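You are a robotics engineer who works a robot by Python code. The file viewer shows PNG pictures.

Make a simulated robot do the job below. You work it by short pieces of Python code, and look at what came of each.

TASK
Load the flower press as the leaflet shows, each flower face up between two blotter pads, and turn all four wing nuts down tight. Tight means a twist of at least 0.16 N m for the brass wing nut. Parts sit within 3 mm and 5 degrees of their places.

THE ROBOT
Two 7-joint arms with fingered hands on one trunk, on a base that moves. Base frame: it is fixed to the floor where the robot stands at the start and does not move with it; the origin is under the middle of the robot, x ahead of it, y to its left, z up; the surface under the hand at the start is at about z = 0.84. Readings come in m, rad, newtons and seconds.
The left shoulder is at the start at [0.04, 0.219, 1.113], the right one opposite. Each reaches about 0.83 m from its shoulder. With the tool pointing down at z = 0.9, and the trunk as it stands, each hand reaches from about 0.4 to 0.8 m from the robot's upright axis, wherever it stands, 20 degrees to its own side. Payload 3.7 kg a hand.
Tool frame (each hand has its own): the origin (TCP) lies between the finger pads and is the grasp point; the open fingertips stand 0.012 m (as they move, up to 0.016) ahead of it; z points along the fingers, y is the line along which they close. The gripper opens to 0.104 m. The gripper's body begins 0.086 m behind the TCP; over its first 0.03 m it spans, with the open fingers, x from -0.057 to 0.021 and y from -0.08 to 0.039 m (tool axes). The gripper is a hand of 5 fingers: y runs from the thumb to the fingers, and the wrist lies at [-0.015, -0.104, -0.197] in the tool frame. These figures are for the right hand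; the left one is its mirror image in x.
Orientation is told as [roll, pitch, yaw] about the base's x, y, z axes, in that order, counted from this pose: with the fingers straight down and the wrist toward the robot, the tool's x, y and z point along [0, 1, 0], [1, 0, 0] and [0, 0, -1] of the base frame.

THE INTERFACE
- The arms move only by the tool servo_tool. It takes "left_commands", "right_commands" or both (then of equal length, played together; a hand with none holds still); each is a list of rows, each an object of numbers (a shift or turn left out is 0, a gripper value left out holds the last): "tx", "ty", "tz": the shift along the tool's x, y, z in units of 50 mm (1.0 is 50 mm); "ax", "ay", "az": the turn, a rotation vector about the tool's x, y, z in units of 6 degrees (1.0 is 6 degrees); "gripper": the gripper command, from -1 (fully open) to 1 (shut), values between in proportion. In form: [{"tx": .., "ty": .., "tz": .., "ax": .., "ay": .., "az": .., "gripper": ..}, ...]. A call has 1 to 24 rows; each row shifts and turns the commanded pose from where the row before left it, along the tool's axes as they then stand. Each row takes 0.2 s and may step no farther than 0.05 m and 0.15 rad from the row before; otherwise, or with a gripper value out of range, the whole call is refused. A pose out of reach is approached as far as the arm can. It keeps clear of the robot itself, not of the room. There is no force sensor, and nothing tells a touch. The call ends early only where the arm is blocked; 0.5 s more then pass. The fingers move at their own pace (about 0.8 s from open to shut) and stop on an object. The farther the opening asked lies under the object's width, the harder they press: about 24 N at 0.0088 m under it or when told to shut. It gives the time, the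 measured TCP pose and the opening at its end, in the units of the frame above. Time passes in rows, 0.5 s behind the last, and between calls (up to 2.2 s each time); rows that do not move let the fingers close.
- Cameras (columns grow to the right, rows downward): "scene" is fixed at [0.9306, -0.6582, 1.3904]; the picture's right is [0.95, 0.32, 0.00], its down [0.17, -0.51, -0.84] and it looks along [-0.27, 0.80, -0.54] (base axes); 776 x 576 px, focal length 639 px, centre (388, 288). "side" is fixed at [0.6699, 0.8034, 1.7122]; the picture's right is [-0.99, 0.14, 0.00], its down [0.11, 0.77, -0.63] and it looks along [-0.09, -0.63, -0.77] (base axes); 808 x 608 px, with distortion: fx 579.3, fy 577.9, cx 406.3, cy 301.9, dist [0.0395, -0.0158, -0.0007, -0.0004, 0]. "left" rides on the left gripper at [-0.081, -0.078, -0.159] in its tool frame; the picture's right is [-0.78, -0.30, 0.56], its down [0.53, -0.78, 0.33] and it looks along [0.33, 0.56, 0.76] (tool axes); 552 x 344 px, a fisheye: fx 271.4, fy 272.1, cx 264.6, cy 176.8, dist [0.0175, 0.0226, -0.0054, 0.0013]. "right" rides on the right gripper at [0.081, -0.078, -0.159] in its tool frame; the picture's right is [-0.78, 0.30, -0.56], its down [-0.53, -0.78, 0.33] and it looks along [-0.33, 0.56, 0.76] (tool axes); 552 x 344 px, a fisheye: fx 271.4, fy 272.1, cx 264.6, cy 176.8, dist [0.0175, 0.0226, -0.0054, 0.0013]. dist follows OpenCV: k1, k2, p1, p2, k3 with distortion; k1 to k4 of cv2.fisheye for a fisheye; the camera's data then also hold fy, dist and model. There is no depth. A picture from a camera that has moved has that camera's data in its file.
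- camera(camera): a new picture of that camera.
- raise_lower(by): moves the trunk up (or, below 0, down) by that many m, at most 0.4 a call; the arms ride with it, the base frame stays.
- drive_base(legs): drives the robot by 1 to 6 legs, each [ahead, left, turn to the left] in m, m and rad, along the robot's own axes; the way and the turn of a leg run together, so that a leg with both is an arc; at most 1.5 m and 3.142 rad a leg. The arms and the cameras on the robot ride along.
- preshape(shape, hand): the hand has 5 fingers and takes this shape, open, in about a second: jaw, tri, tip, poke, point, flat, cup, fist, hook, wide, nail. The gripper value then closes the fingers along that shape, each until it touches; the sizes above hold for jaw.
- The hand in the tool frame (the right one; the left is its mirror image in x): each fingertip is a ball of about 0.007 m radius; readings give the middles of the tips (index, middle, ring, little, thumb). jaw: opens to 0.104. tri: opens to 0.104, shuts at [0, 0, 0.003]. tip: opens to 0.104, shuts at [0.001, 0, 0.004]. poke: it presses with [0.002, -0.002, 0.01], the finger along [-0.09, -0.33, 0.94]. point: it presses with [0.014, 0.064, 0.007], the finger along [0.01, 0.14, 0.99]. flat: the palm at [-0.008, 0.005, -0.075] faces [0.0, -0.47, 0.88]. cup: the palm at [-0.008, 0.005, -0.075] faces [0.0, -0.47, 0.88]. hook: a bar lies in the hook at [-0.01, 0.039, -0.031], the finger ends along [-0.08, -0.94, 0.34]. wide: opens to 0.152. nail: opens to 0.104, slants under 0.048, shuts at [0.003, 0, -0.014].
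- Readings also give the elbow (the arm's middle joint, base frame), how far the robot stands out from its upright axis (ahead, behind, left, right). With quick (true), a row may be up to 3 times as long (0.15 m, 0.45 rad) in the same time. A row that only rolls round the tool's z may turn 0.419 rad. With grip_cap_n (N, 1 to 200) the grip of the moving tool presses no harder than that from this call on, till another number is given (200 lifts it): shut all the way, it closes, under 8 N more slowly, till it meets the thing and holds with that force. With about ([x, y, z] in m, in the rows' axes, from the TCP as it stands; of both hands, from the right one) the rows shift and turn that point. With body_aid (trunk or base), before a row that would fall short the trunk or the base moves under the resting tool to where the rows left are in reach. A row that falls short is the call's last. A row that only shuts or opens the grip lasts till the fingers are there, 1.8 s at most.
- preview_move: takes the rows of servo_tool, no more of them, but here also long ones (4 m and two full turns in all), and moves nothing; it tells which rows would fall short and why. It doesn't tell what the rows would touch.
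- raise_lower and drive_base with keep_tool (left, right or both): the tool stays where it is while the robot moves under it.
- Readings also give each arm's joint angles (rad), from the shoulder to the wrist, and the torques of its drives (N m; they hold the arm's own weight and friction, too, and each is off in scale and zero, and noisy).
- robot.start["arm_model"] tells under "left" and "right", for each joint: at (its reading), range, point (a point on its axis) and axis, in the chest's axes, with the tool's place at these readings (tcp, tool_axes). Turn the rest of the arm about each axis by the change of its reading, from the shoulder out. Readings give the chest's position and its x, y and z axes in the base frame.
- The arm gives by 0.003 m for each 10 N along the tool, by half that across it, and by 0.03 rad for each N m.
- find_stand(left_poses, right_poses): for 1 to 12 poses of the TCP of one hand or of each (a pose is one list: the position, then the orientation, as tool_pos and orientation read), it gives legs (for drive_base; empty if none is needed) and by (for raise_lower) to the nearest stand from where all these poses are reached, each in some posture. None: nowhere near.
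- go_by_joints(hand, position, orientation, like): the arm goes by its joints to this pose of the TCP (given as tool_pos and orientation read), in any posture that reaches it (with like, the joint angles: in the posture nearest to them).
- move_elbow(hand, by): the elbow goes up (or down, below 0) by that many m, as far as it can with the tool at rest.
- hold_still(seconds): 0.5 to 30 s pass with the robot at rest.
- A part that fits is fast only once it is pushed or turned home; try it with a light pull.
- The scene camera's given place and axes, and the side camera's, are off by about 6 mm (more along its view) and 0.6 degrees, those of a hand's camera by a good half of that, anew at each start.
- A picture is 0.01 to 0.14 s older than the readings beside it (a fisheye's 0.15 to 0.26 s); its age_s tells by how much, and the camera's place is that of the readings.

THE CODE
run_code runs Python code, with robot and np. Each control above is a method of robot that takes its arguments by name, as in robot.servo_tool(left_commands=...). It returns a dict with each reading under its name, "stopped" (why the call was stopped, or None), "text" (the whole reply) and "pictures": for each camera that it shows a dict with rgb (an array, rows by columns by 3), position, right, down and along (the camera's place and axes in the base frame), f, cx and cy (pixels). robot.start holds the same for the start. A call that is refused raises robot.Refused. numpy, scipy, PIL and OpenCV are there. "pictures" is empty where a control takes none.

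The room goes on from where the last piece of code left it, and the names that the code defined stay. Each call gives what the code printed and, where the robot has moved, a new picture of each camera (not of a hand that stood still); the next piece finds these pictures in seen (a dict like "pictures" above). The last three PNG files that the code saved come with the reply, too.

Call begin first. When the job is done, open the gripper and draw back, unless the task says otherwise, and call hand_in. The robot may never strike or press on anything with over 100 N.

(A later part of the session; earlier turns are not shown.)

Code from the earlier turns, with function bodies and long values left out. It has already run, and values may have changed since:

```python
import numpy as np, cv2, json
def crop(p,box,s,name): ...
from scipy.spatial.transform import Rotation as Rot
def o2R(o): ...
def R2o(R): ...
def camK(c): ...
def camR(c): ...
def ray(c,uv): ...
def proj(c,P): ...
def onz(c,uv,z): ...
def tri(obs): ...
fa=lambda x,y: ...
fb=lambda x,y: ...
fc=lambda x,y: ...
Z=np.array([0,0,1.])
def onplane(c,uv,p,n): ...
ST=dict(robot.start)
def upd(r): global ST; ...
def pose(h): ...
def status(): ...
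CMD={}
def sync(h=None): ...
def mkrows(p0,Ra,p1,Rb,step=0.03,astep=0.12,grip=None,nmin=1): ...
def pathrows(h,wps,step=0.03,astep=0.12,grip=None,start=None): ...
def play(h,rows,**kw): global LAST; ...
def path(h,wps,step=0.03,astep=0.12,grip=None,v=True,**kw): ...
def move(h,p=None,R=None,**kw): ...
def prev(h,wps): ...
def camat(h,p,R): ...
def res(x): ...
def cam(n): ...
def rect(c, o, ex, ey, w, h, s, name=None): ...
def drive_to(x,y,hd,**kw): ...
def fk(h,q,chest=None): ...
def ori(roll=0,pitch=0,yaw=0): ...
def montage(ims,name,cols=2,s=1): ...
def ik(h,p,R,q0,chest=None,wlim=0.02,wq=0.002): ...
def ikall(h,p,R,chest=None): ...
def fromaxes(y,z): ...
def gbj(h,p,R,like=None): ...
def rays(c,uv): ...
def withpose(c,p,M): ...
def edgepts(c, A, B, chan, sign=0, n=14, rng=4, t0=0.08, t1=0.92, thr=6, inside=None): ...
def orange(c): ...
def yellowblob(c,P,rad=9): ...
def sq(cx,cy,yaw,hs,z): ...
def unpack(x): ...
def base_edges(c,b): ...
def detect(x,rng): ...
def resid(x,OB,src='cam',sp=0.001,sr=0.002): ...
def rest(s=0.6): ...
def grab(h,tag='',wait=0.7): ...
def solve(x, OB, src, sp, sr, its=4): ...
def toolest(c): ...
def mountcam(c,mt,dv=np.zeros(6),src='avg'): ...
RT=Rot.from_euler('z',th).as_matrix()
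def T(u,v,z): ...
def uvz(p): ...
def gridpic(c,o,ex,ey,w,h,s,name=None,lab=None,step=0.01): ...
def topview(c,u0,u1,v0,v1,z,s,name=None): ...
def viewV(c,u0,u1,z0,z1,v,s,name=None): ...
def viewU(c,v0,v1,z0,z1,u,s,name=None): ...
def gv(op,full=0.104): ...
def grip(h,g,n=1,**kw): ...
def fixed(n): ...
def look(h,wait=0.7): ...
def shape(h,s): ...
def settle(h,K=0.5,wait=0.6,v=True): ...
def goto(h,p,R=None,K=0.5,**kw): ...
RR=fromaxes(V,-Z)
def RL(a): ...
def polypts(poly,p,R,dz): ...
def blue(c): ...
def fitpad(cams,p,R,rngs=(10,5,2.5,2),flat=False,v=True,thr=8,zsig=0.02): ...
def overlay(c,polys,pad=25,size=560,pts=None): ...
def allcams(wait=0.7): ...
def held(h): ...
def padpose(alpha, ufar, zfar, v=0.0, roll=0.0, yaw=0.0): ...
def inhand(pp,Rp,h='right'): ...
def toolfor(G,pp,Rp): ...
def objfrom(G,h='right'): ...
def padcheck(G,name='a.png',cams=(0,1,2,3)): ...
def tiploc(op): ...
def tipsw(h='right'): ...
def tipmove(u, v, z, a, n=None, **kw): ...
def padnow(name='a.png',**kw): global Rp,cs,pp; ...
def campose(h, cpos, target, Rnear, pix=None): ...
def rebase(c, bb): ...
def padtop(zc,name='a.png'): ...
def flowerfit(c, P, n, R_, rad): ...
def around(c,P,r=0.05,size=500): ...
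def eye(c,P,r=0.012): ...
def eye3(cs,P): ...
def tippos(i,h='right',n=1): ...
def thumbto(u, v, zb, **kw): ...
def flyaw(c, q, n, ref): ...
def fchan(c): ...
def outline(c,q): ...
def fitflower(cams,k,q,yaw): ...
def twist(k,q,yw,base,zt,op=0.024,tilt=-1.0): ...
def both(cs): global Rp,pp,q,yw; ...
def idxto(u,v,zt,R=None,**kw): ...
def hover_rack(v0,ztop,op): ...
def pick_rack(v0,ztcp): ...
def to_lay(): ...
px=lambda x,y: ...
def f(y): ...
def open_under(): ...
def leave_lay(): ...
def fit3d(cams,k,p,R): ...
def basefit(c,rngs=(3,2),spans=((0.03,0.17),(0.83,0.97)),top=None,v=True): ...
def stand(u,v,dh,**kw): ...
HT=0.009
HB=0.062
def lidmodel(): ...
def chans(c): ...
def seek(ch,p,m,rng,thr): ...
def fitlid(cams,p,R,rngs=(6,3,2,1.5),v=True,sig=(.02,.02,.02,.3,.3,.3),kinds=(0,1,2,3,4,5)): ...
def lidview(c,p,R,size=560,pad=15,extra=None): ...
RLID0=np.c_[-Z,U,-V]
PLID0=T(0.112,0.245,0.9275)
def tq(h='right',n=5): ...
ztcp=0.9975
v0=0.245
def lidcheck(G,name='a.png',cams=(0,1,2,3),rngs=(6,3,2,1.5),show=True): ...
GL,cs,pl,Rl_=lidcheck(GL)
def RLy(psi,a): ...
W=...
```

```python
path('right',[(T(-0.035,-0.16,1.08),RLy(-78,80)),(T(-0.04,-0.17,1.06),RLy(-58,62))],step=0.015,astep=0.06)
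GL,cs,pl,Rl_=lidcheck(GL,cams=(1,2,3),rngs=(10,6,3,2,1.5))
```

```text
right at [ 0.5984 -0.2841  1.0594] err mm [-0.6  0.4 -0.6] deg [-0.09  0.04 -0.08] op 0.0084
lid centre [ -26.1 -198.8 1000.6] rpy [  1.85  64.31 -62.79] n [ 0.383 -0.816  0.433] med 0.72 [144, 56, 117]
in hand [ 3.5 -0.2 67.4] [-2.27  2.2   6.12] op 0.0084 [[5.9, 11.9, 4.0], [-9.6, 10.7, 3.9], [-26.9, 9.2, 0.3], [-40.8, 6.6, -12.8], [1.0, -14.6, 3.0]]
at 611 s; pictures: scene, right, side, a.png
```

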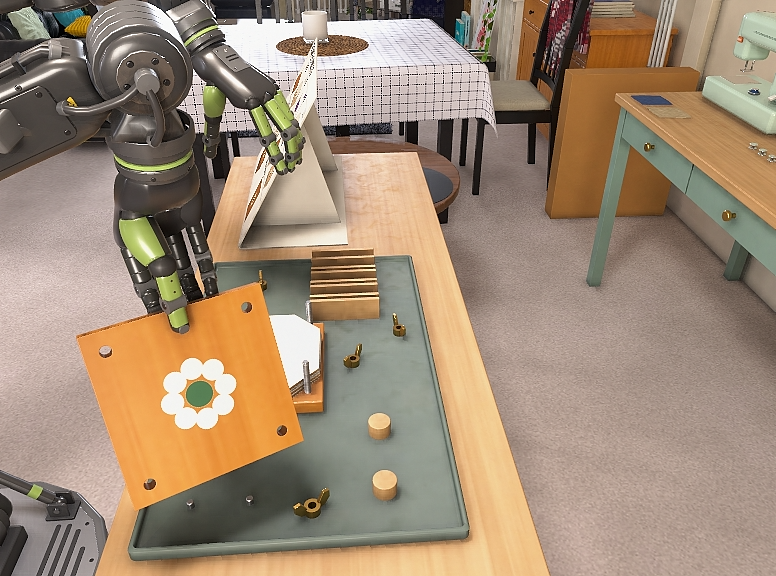

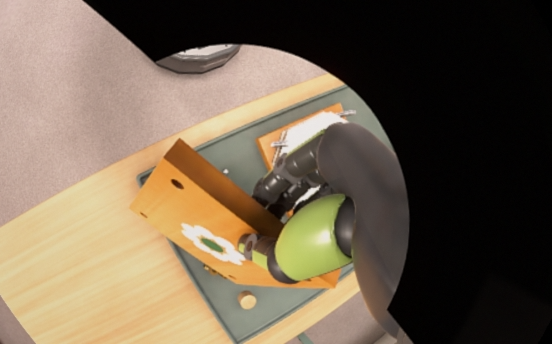

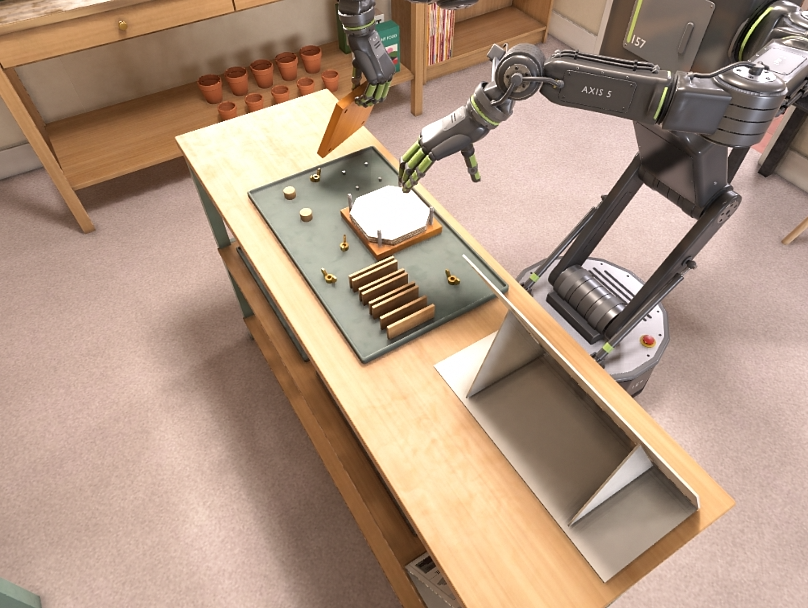

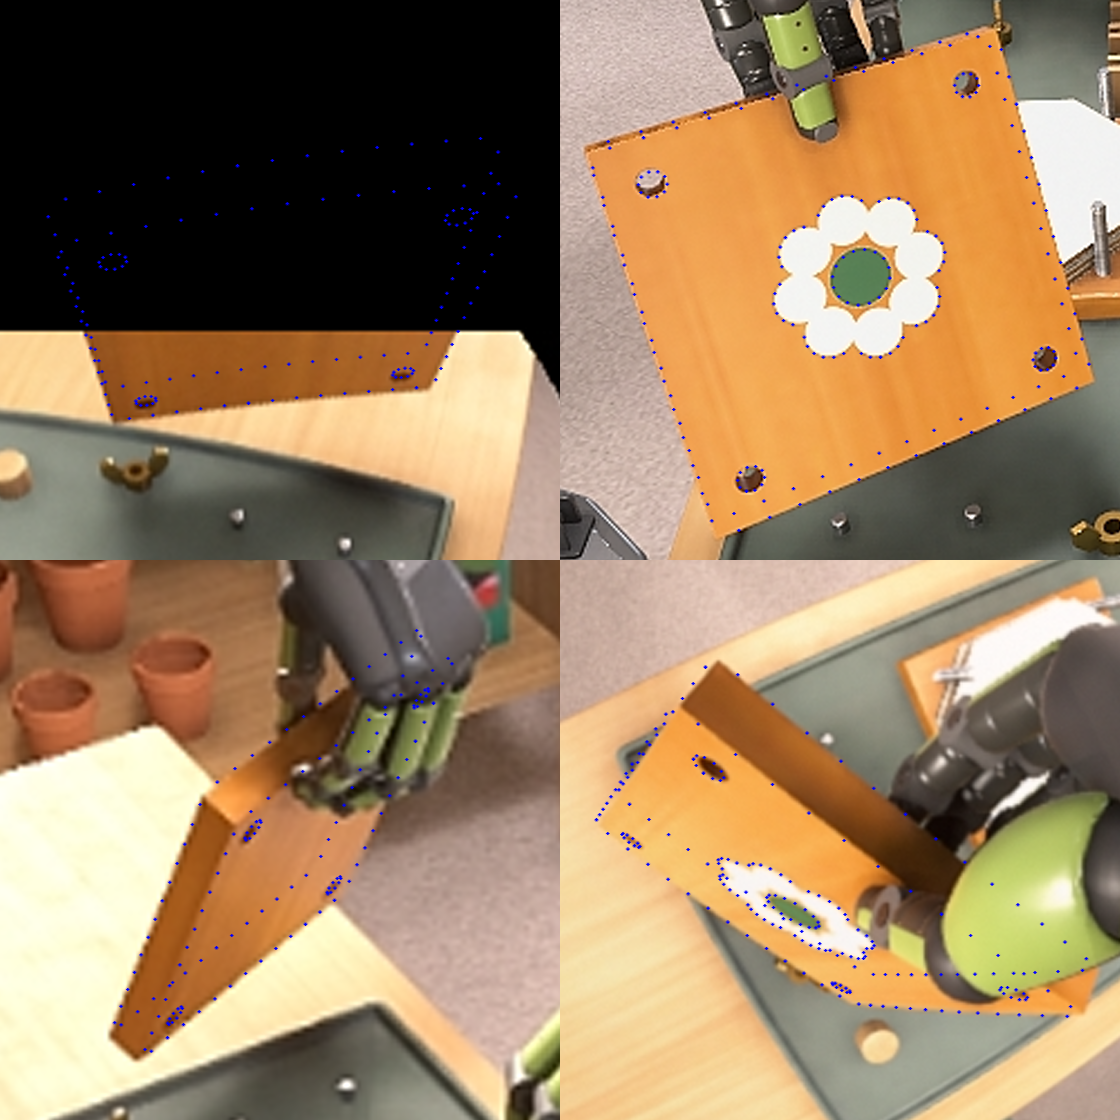

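```python
path('right',[(T(-0.05,-0.18,1.035),RLy(-38,45))],step=0.015,astep=0.06)
GL,cs,pl,Rl_=lidcheck(GL,cams=(1,2,3),rngs=(10,6,3,2,1.5),show=False)
sag=-np.degrees(Rot.from_matrix(GL[1]@(RR.T@RLID0).T).as_rotvec())[0]
if sag<6:
    path('right',[(T(-0.055,-0.185,1.01),RLy(-18,28))],step=0.015,astep=0.06)
    GL,cs,pl,Rl_=lidcheck(GL,cams=(1,2,3),rngs=(10,6,3,2,1.5))
status()
```

```text
right at [ 0.593  -0.2997  1.0357] err mm [-0.8 -2.1  0.7] deg [ 0.15 -0.07  0.19] op 0.0088
lid centre [ -17.3 -211.2  986.2] rpy [  3.57  49.77 -41.75] n [ 0.527 -0.554  0.645] med 0.81 [153, 49, 103]
in hand [ 4.4  2.7 66.3] [-4.69  2.69  6.33] op 0.0081 [[5.9, 11.9, 4.0], [-10.1, 11.0, 3.3], [-26.9, 9.2, 0.3], [-42.3, 4.8, -13.4], [1.0, -16.3, 3.2]]
right at [ 0.5914 -0.3055  1.0096] err mm [ 0.1 -1.3 -0.4] deg [ 0.03  0.3  -0.04] op 0.0082
lid centre [  -2.4 -207.   974.7] rpy [  3.93  34.55 -20.84] n [ 0.504 -0.265  0.822] med 0.74 [154, 55, 98]
in hand [ 4.6  4.5 66.7] [-6.46  2.65  5.4 ] op 0.0082 [[5.9, 11.9, 4.0], [-10.1, 11.0, 3.3], [-26.9, 9.2, 0.3], [-42.3, 7.1, -12.9], [1.0, -16.3, 3.2]]
left [0.4941 0.0303 1.0798] [ 0.2  0.2 -6.6] op 0.1035 jaw q [ 1.735  0.356 -1.651  1.246  1.47  -0.997  0.422] elb [0.1184 0.1702 1.2686]
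right [ 0.5915 -0.3056  1.0095] [  -0.1   61.7 -174.6] op 0.0082 jaw q [ 1.216  0.888 -1.161  1.74   0.986 -1.532 -2.054] elb [ 0.3394 -0.5675  1.1542]
base [-0.0667, -0.2528, 0.42] chest [-0.0632, -0.2508, 1.2197] t 616.9 stopped None
at 617 s; pictures: scene, right, side, a.png
```

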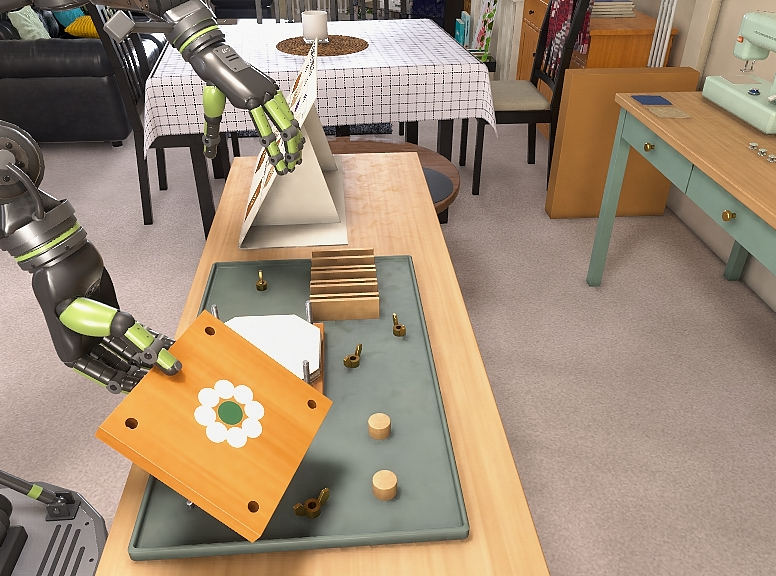

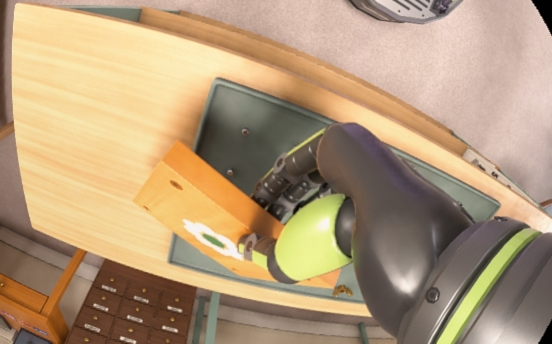

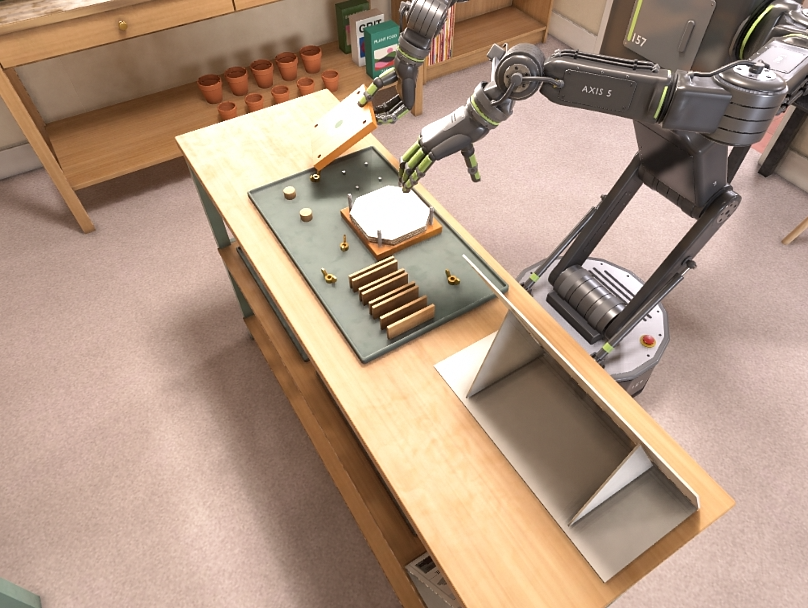

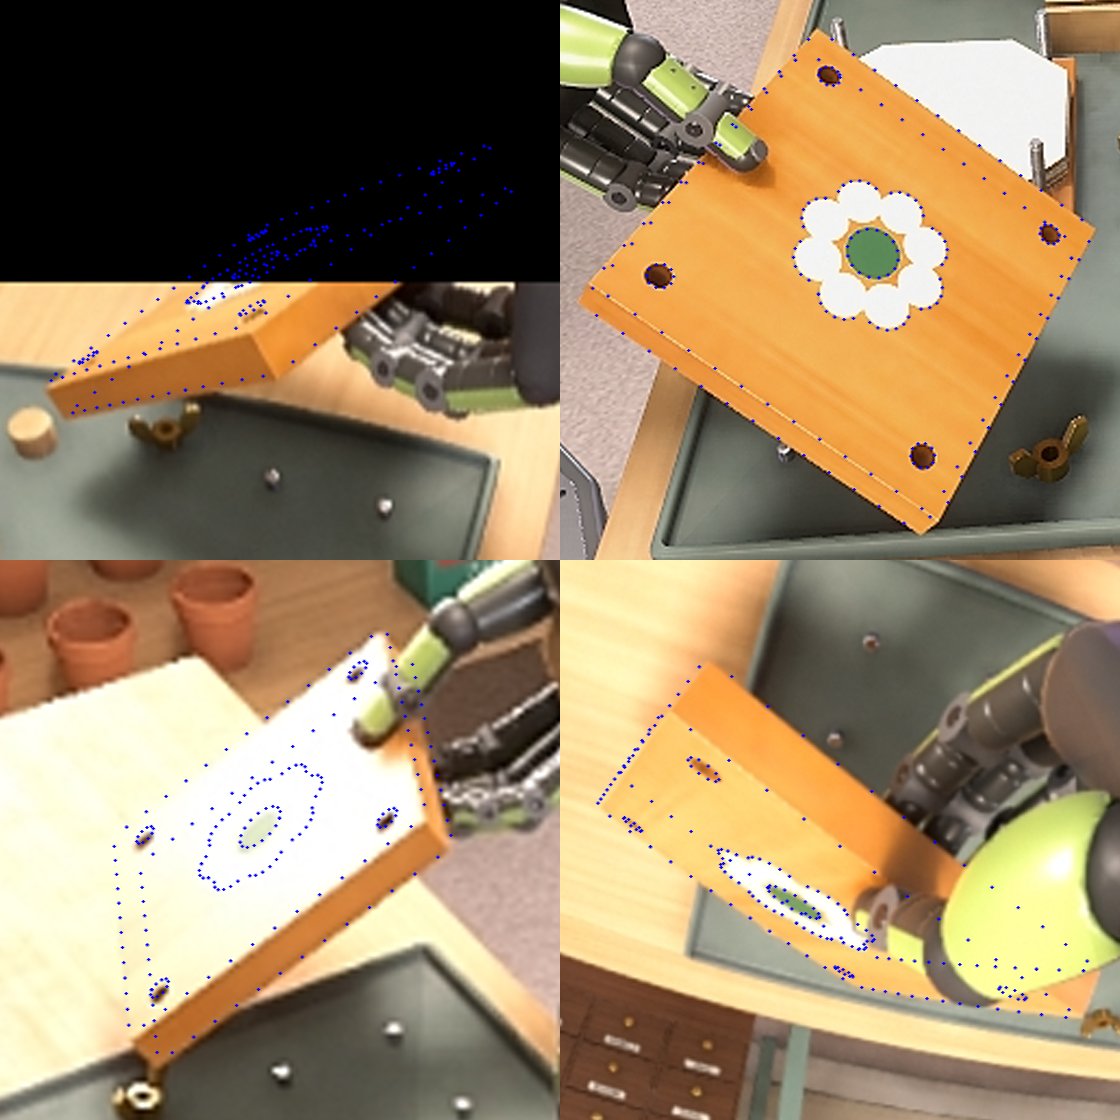

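```python
def lidpose(u,v,z,roll=0,pitch=0,yaw=0): return T(u,v,z),RT@Rot.from_euler('xyz',np.radians([roll,pitch,yaw])).as_matrix()
w1=toolfor(GL,*lidpose(0.005,-0.17,0.985,0,12,-5)); w2=toolfor(GL,*lidpose(0,0,0.970,0,4,0))
print(uvz(w1[0]),uvz(w2[0]))
path('right',[w1,w2],step=0.015,astep=0.06); settle('right')
GL,cs,pl,Rl_=lidcheck(GL,rngs=(10,6,3,2,1.5))
def holes(p,R,z=-HT): return np.array([uvz(p+R@[sx*HB,sy*HB,z]) for sx,sy in[(1,1),(1,-1),(-1,1),(-1,-1)]])
print((holes(pl,Rl_)*1e3).round(1))
for c in cs: fitlid([c],pl,Rl_,rngs=(3,2,1.5),sig=(.002,.002,.002,.02,.02,.02))
```

```text
[-0.0607 -0.1626  0.9956] [-0.067   0.0016  0.9713]
right at [ 0.5032 -0.1409  0.9712] err mm [-2.7 -3.  -0.1] deg [-0.17  0.1  -0.08] op 0.0083
right est [-69.3  -0.3 971.9] err uvz [-2.3 -1.9  0.6] [-0.15  0.14  0.04]
lid centre [ -1.9   5.4 964.3] rpy [5.16 8.39 3.41] n [ 0.15  -0.081  0.985] med 0.67 [150, 152, 108, 111]
in hand [-2.8  9.8 66.8] [-10.61  -0.45  10.59] op 0.0083 [[4.3, 12.2, 4.1], [-10.8, 10.5, 3.0], [-26.7, 6.5, -1.5], [-42.3, 7.1, -12.9], [1.0, -16.3, 3.2]]
[[ 55.1  71.5 951.9]
 [ 60.9 -51.9 940.9]
 [-67.3  64.2 970. ]
 [-61.6 -59.2 959. ]]
lid centre [ -1.9   4.7 962.7] rpy [5.32 8.32 3.63] n [ 0.15  -0.083  0.985] med 0.31 [151]
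lid centre [ -1.3   3.3 965.7] rpy [4.54 8.38 3.21] n [ 0.15  -0.071  0.986] med 0.38 [154]
lid centre [ -1.5   4.3 963.3] rpy [5.6  8.52 3.61] n [ 0.153 -0.088  0.984] med 0.29 [109]
lid centre [ -1.5   5.3 964.6] rpy [5.19 8.07 3.43] n [ 0.145 -0.082  0.986] med 0.36 [111]
at 624 s; pictures: scene, right, side, a.png
```

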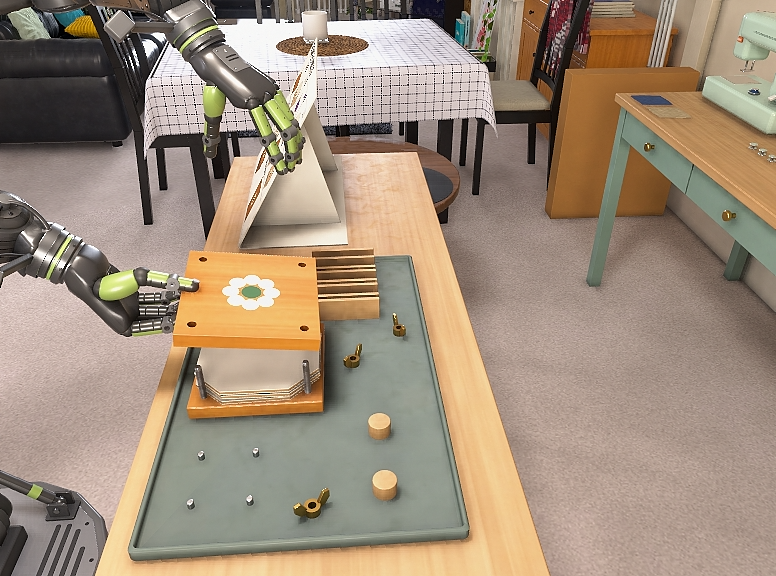

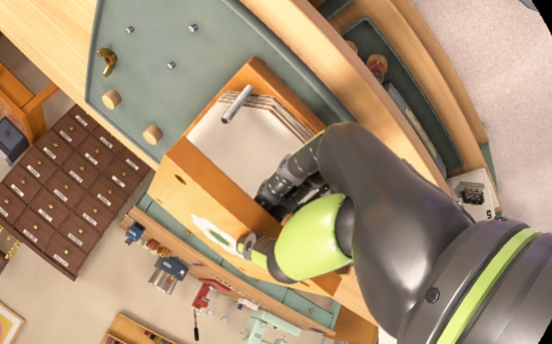

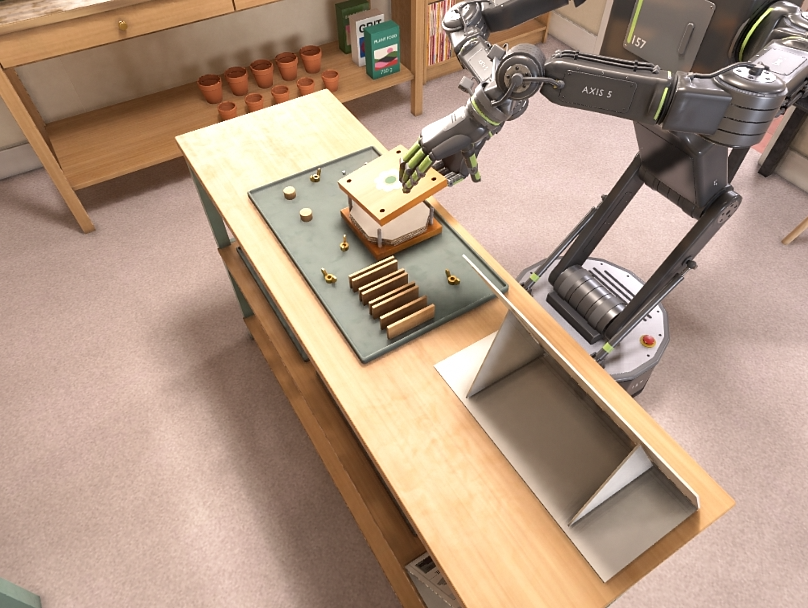

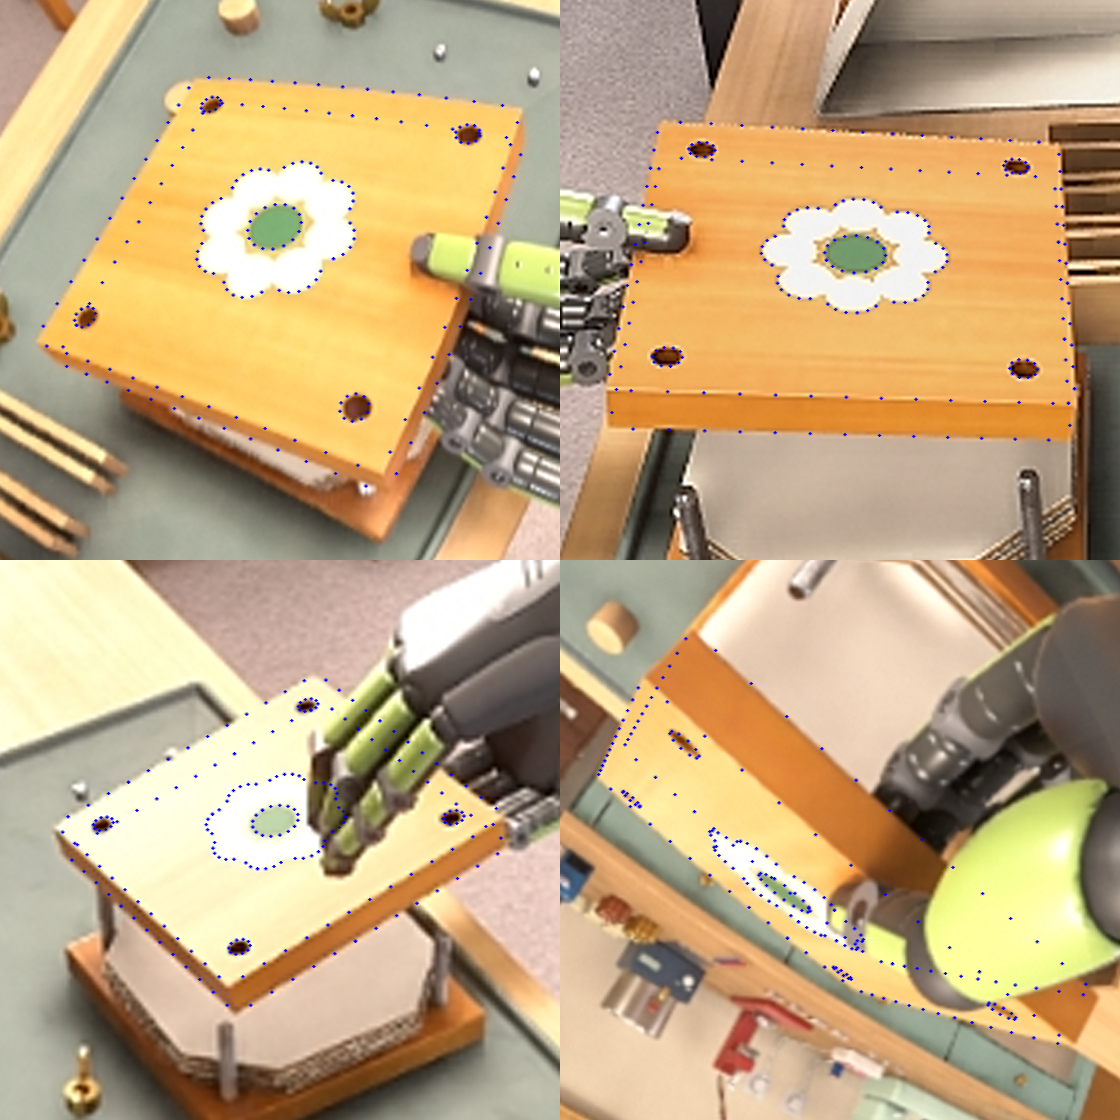

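```python
def lidtarget(zfar,pitch,du=0,dv=0,roll=0,yaw=0):
    R=RT@Rot.from_euler('xyz',np.radians([roll,pitch,yaw])).as_matrix(); return T(HB+du,dv,zfar)-R@[HB,0,-HT],R
def lidgo(zfar,pitch,name='a.png',step=0.006,**kw):
    global GL,cs,pl,Rl_
    w=toolfor(GL,*lidtarget(zfar,pitch,**kw)); path('right',[w],step=step,astep=0.03,v=False)
    GL,cs,pl,Rl_=lidcheck(GL,name=name); print('holes',(holes(pl,Rl_)*1e3).round(1).tolist(),'tool',(uvz(CMD['right'][0])*1e3).round(1),(uvz(cs[3]['te'][0])*1e3).round(1))
lidgo(0.930,4)
lidgo(0.9215,3.5,'b.png')
```

```text
lid centre [  2.4   1.  941. ] rpy [-1.36  5.22  0.44] n [0.091 0.024 0.996] med 0.54 [146, 146, 134, 108]
in hand [-4.2 12.  68.1] [-11.77  -1.15   9.24] op 0.0081 [[1.4, 12.1, 3.4], [-10.8, 10.5, 3.0], [-26.7, 6.5, -1.5], [-42.3, 7.1, -12.9], [-0.4, -15.4, 3.4]]
holes [[62.7, 63.2, 925.0], [63.9, -60.7, 927.9], [-60.8, 62.3, 936.3], [-59.6, -61.7, 939.2]] tool [-66.7  -1.5 945.7] [-65.8  -2.1 944.9]
lid centre [  0.9  -0.5 933.4] rpy [-0.93  3.68 -0.58] n [0.064 0.016 0.998] med 0.58 [146, 152, 131, 90]
in hand [-3.8 13.  68.2] [-11.99  -0.68   8.29] op 0.0078 [[1.4, 12.1, 3.4], [-12.7, 11.1, 3.6], [-26.9, 8.2, -0.8], [-42.3, 7.1, -12.9], [-1.0, -16.2, 2.7]]
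holes [[62.7, 60.7, 919.4], [61.6, -63.3, 921.4], [-61.0, 62.0, 927.4], [-62.1, -62.0, 929.4]] tool [-68.5  -1.9 936.8] [-67.7  -3.1 935.5]
at 627 s; pictures: scene, right, side, a.png, b.png
```

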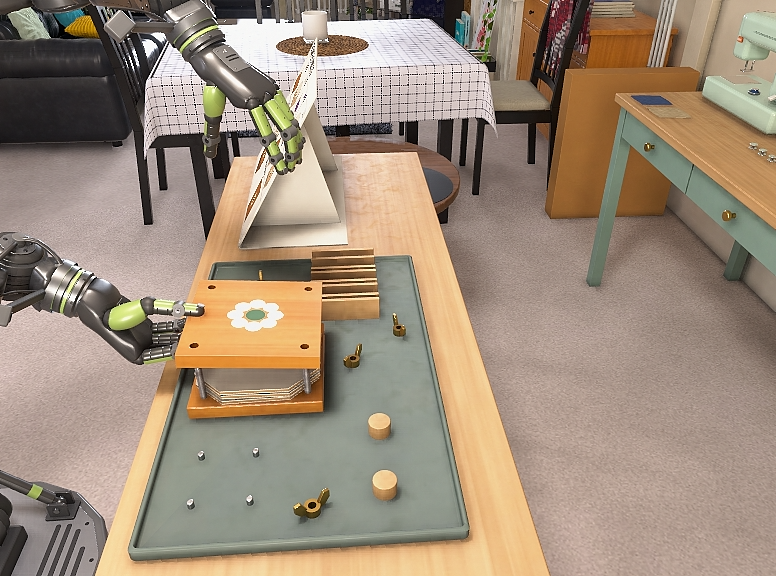

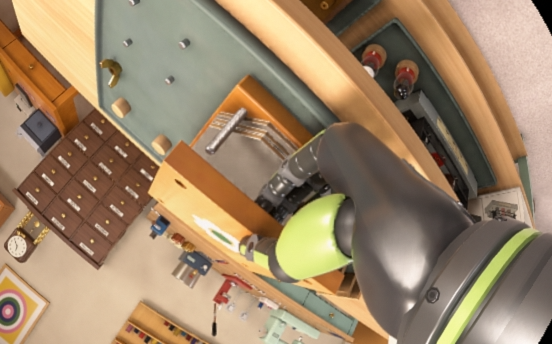

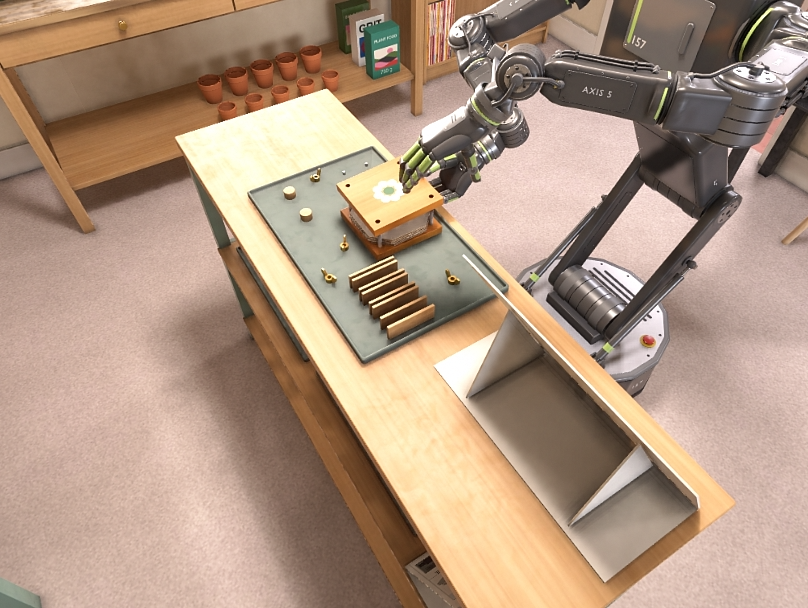

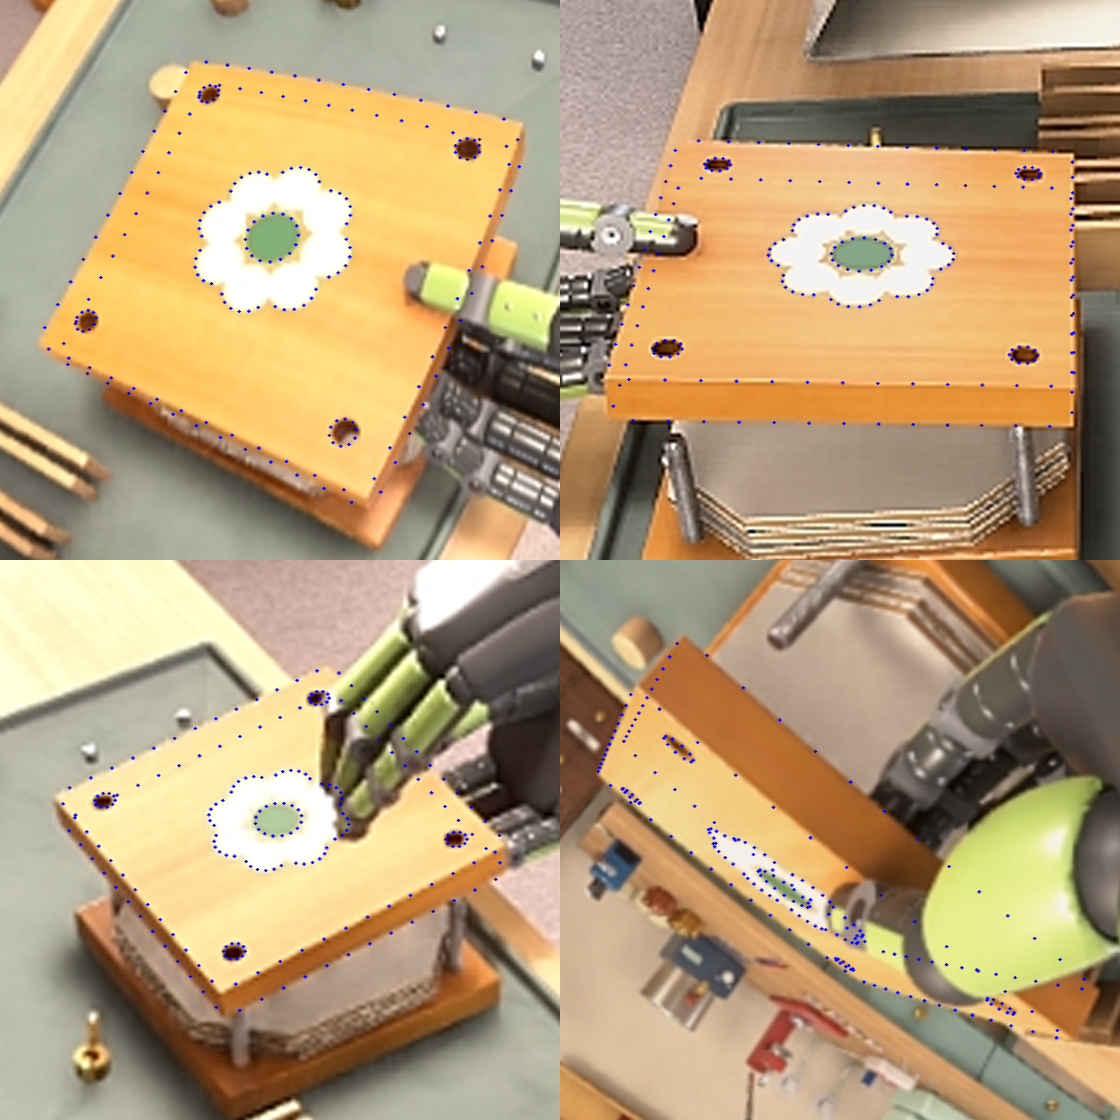

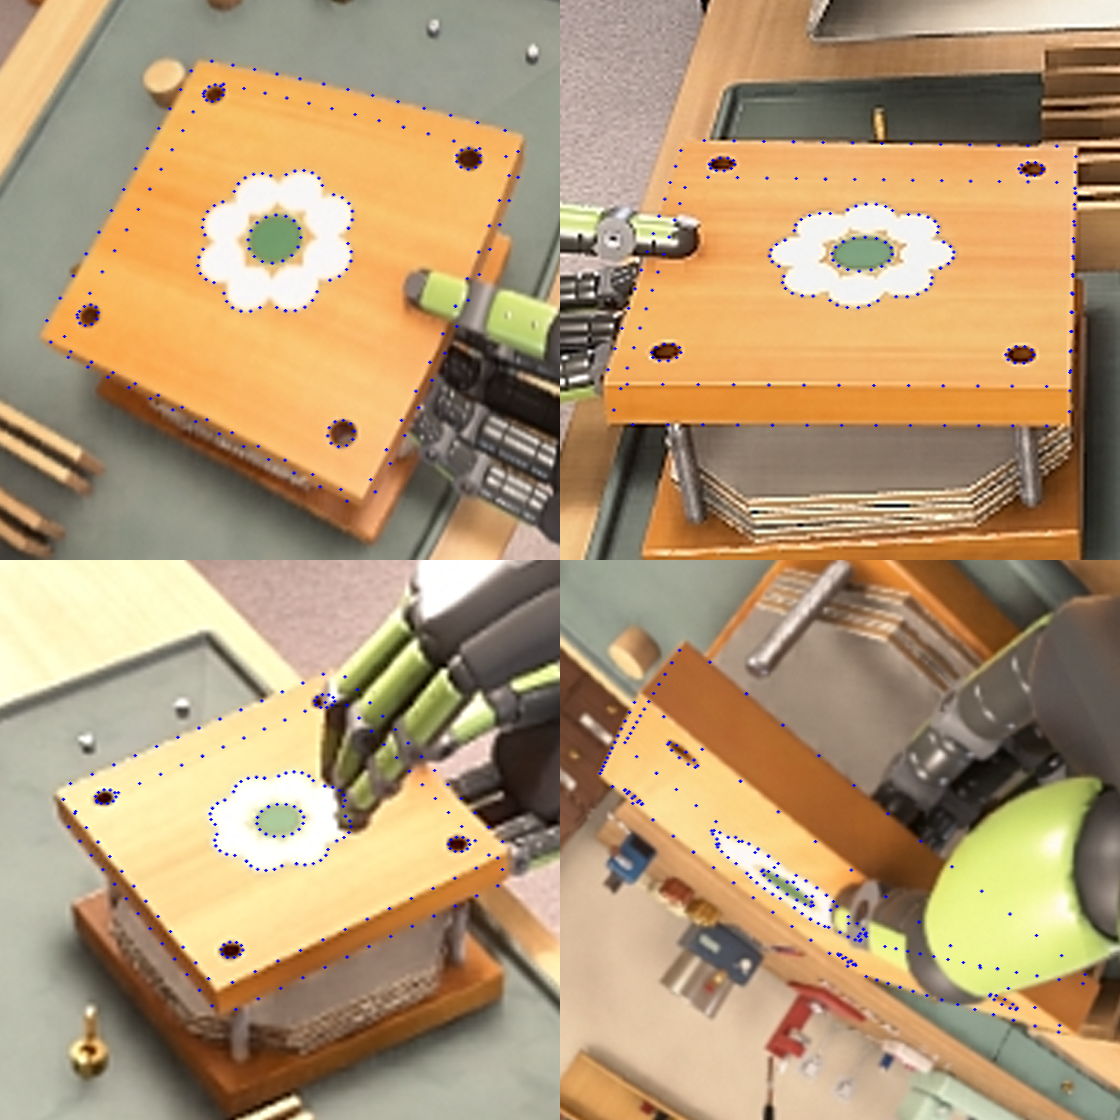

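```python
lidgo(0.917,3.5,step=0.003)
h=holes(pl,Rl_)
e=h[:2,:2]-np.array([[HB,HB],[HB,-HB]]); print(e*1e3)
if np.abs(e).max()<0.0012: lidgo(0.911,3.5,'b.png',step=0.002)
```

```text
lid centre [ -0.1   0.9 930. ] rpy [-0.27  3.61 -0.21] n [0.063 0.005 0.998] med 0.53 [146, 151, 134, 89]
in hand [-4.7 12.5 67.5] [-12.11  -0.5    8.01] op 0.0078 [[1.4, 12.1, 3.4], [-12.7, 11.1, 3.6], [-26.9, 8.2, -0.8], [-42.3, 7.1, -12.9], [-1.0, -16.2, 2.7]]
holes [[61.5, 62.7, 916.8], [61.0, -61.3, 917.4], [-62.3, 63.1, 924.6], [-62.7, -60.9, 925.2]] tool [-68.7  -2.1 932.9] [-68.4  -1.8 931.9]
[[-0.5301  0.6768]
 [-0.9525  0.6789]]
lid centre [  0.3  -0.6 924.4] rpy [0.26 3.68 0.29] n [ 0.064 -0.004  0.998] med 0.59 [146, 153, 133, 94]
in hand [-4.  11.9 67.2] [-12.27  -0.78   8.28] op 0.0075 [[1.4, 12.1, 3.4], [-12.7, 11.1, 3.6], [-27.9, 7.5, -1.3], [-42.3, 7.1, -12.9], [-1.0, -16.2, 2.7]]
holes [[61.3, 61.8, 911.7], [61.9, -62.2, 911.2], [-62.5, 61.1, 919.7], [-61.9, -62.9, 919.1]] tool [-68.   -3.3 926.6] [-66.9  -4.6 926.3]
at 631 s; pictures: scene, right, side, a.png, b.png
```

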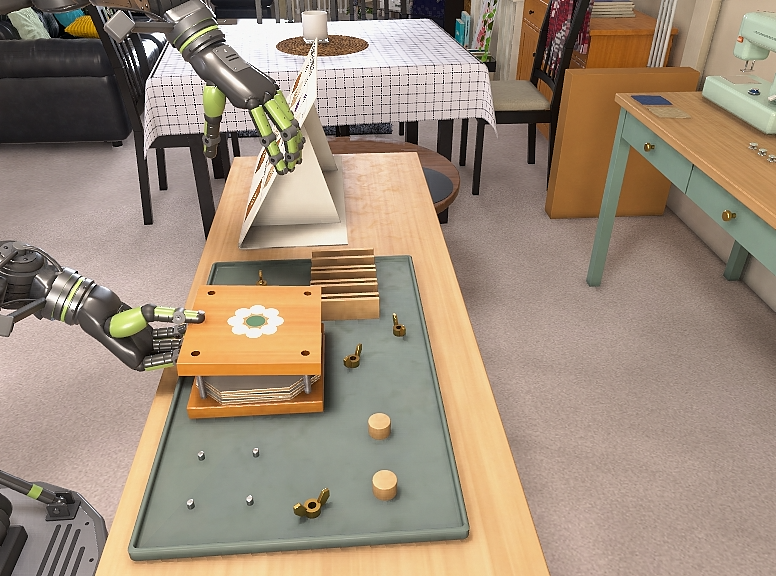

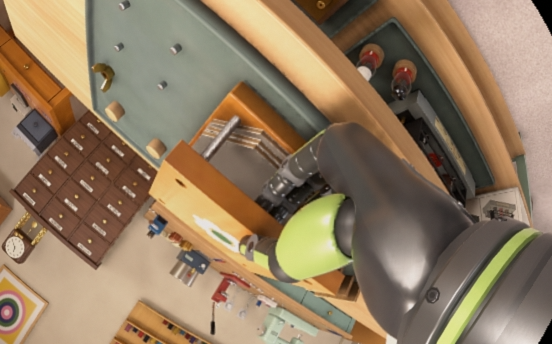

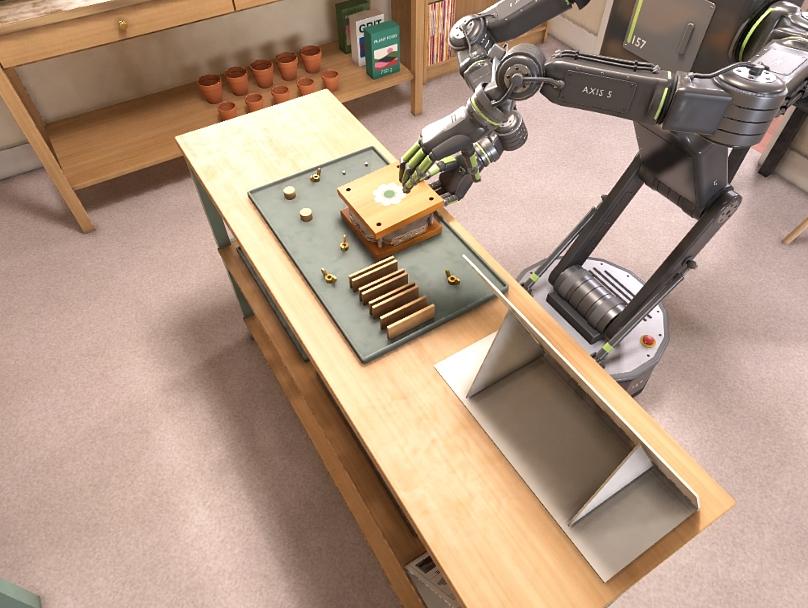

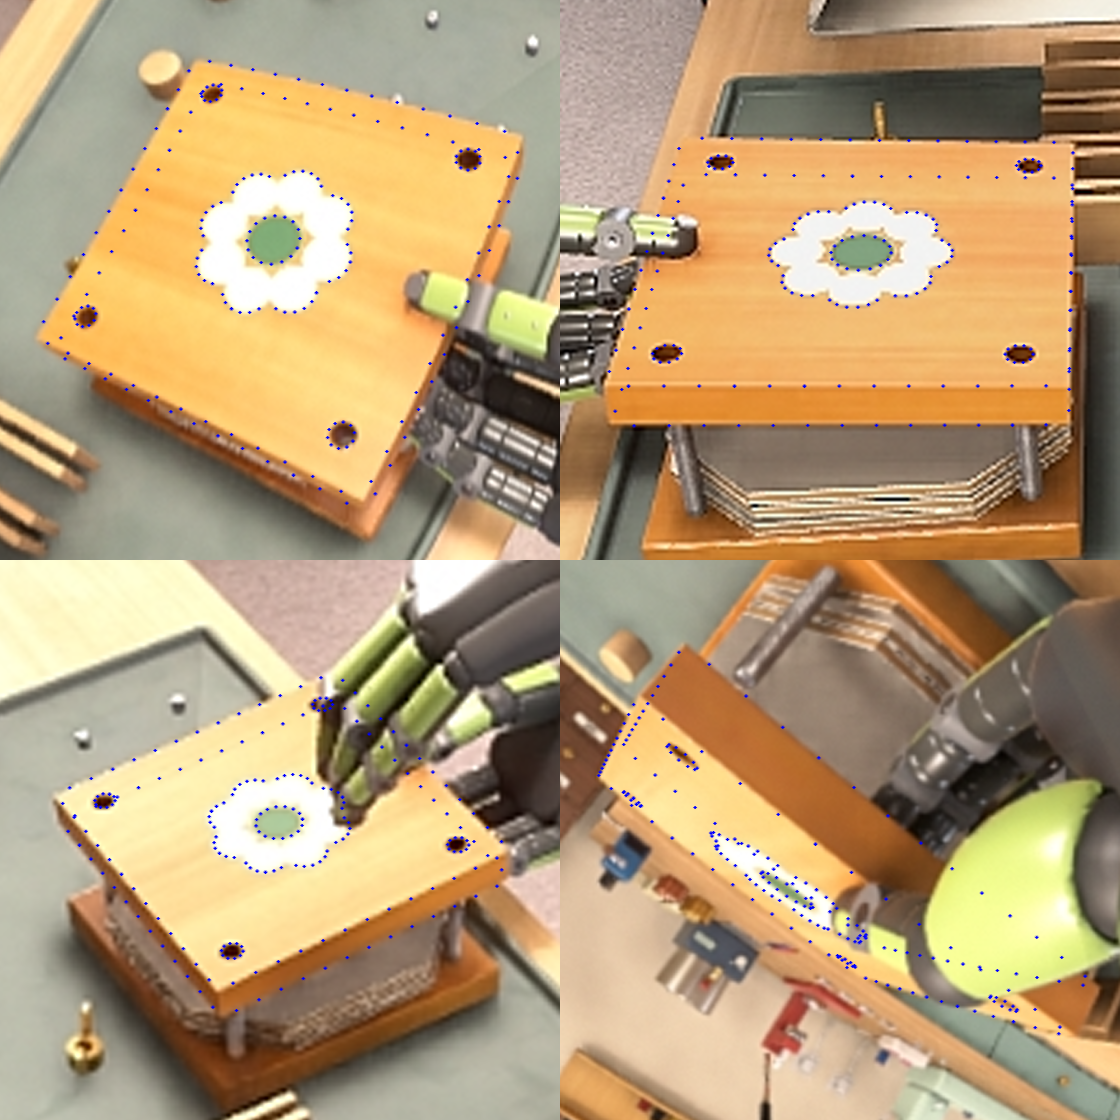

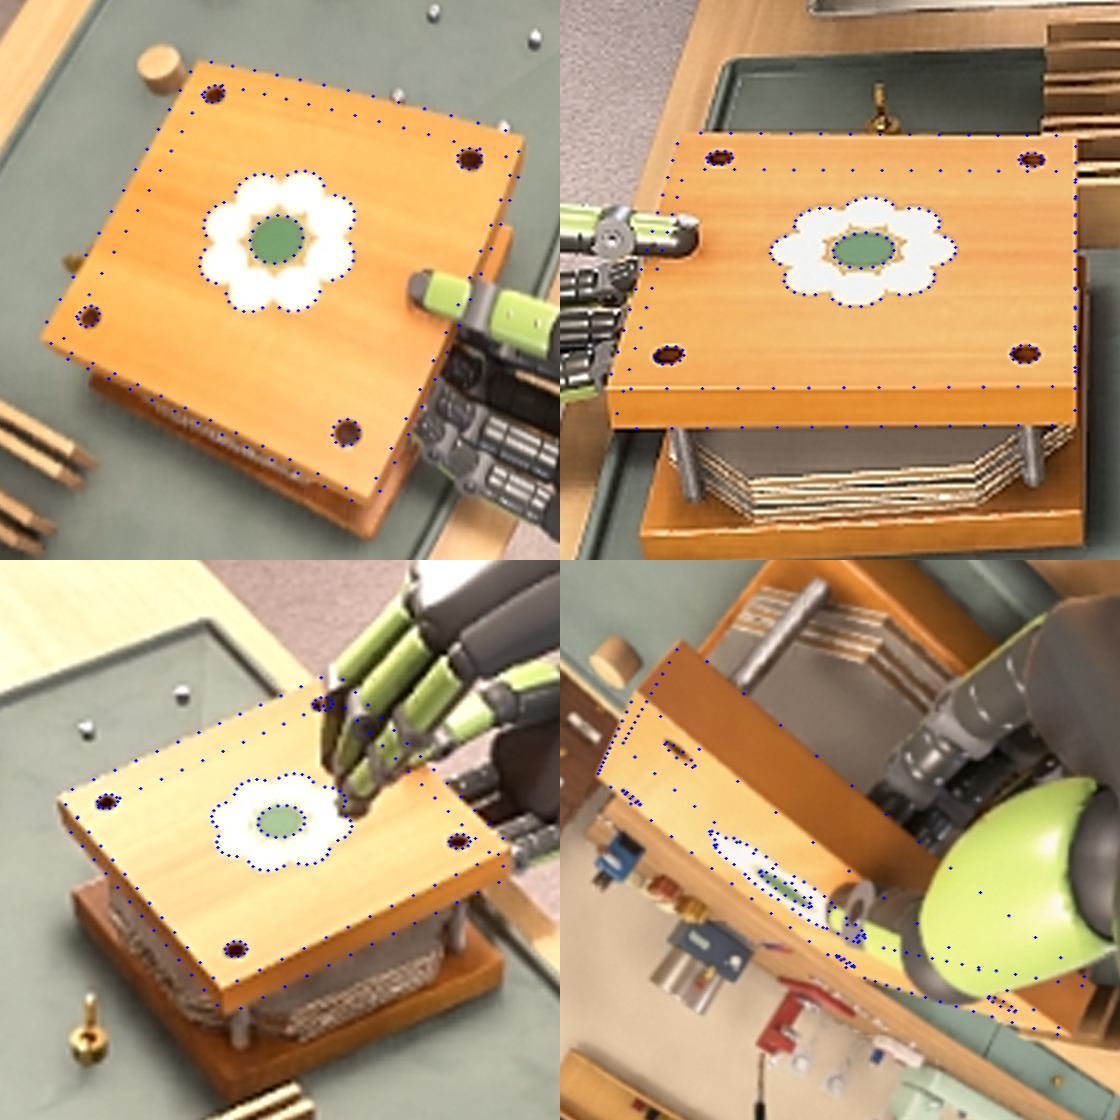

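```python
lidgo(0.905,3.5,step=0.002,du=0.0002,dv=0.0002)
viewV(cs[1],-0.16,0.0,0.84,0.96,-0.005,6000,'b.png')
crop(cs[3],(150,70,370,260),4,'c.png'); print(tipsw())
```

```text
lid centre [  0.4   1.1 919.6] rpy [0.35 3.76 0.19] n [ 0.066 -0.006  0.998] med 0.52 [144, 151, 135, 93]
in hand [-4.6  9.9 67.1] [-12.53  -0.95   8.64] op 0.0075 [[2.3, 11.5, 2.8], [-12.4, 9.9, 4.3], [-27.2, 6.5, -2.4], [-42.3, 7.1, -12.9], [-0.9, -17.0, 2.8]]
holes [[61.5, 63.3, 907.0], [61.9, -60.7, 906.2], [-62.2, 62.9, 915.1], [-61.8, -61.1, 914.3]] tool [-67.5  -2.2 919.7] [-67.7  -2.  921.2]
[[-63.0017  -6.1149 909.2426]
 [-61.4648   8.665  908.9339]
 [-68.3023  23.788  909.1187]
 [-78.2835  38.6228 904.7687]
 [-67.2521   1.1677 936.6541]]
at 633 s; pictures: scene, right, side, a.png, b.png, c.png
```

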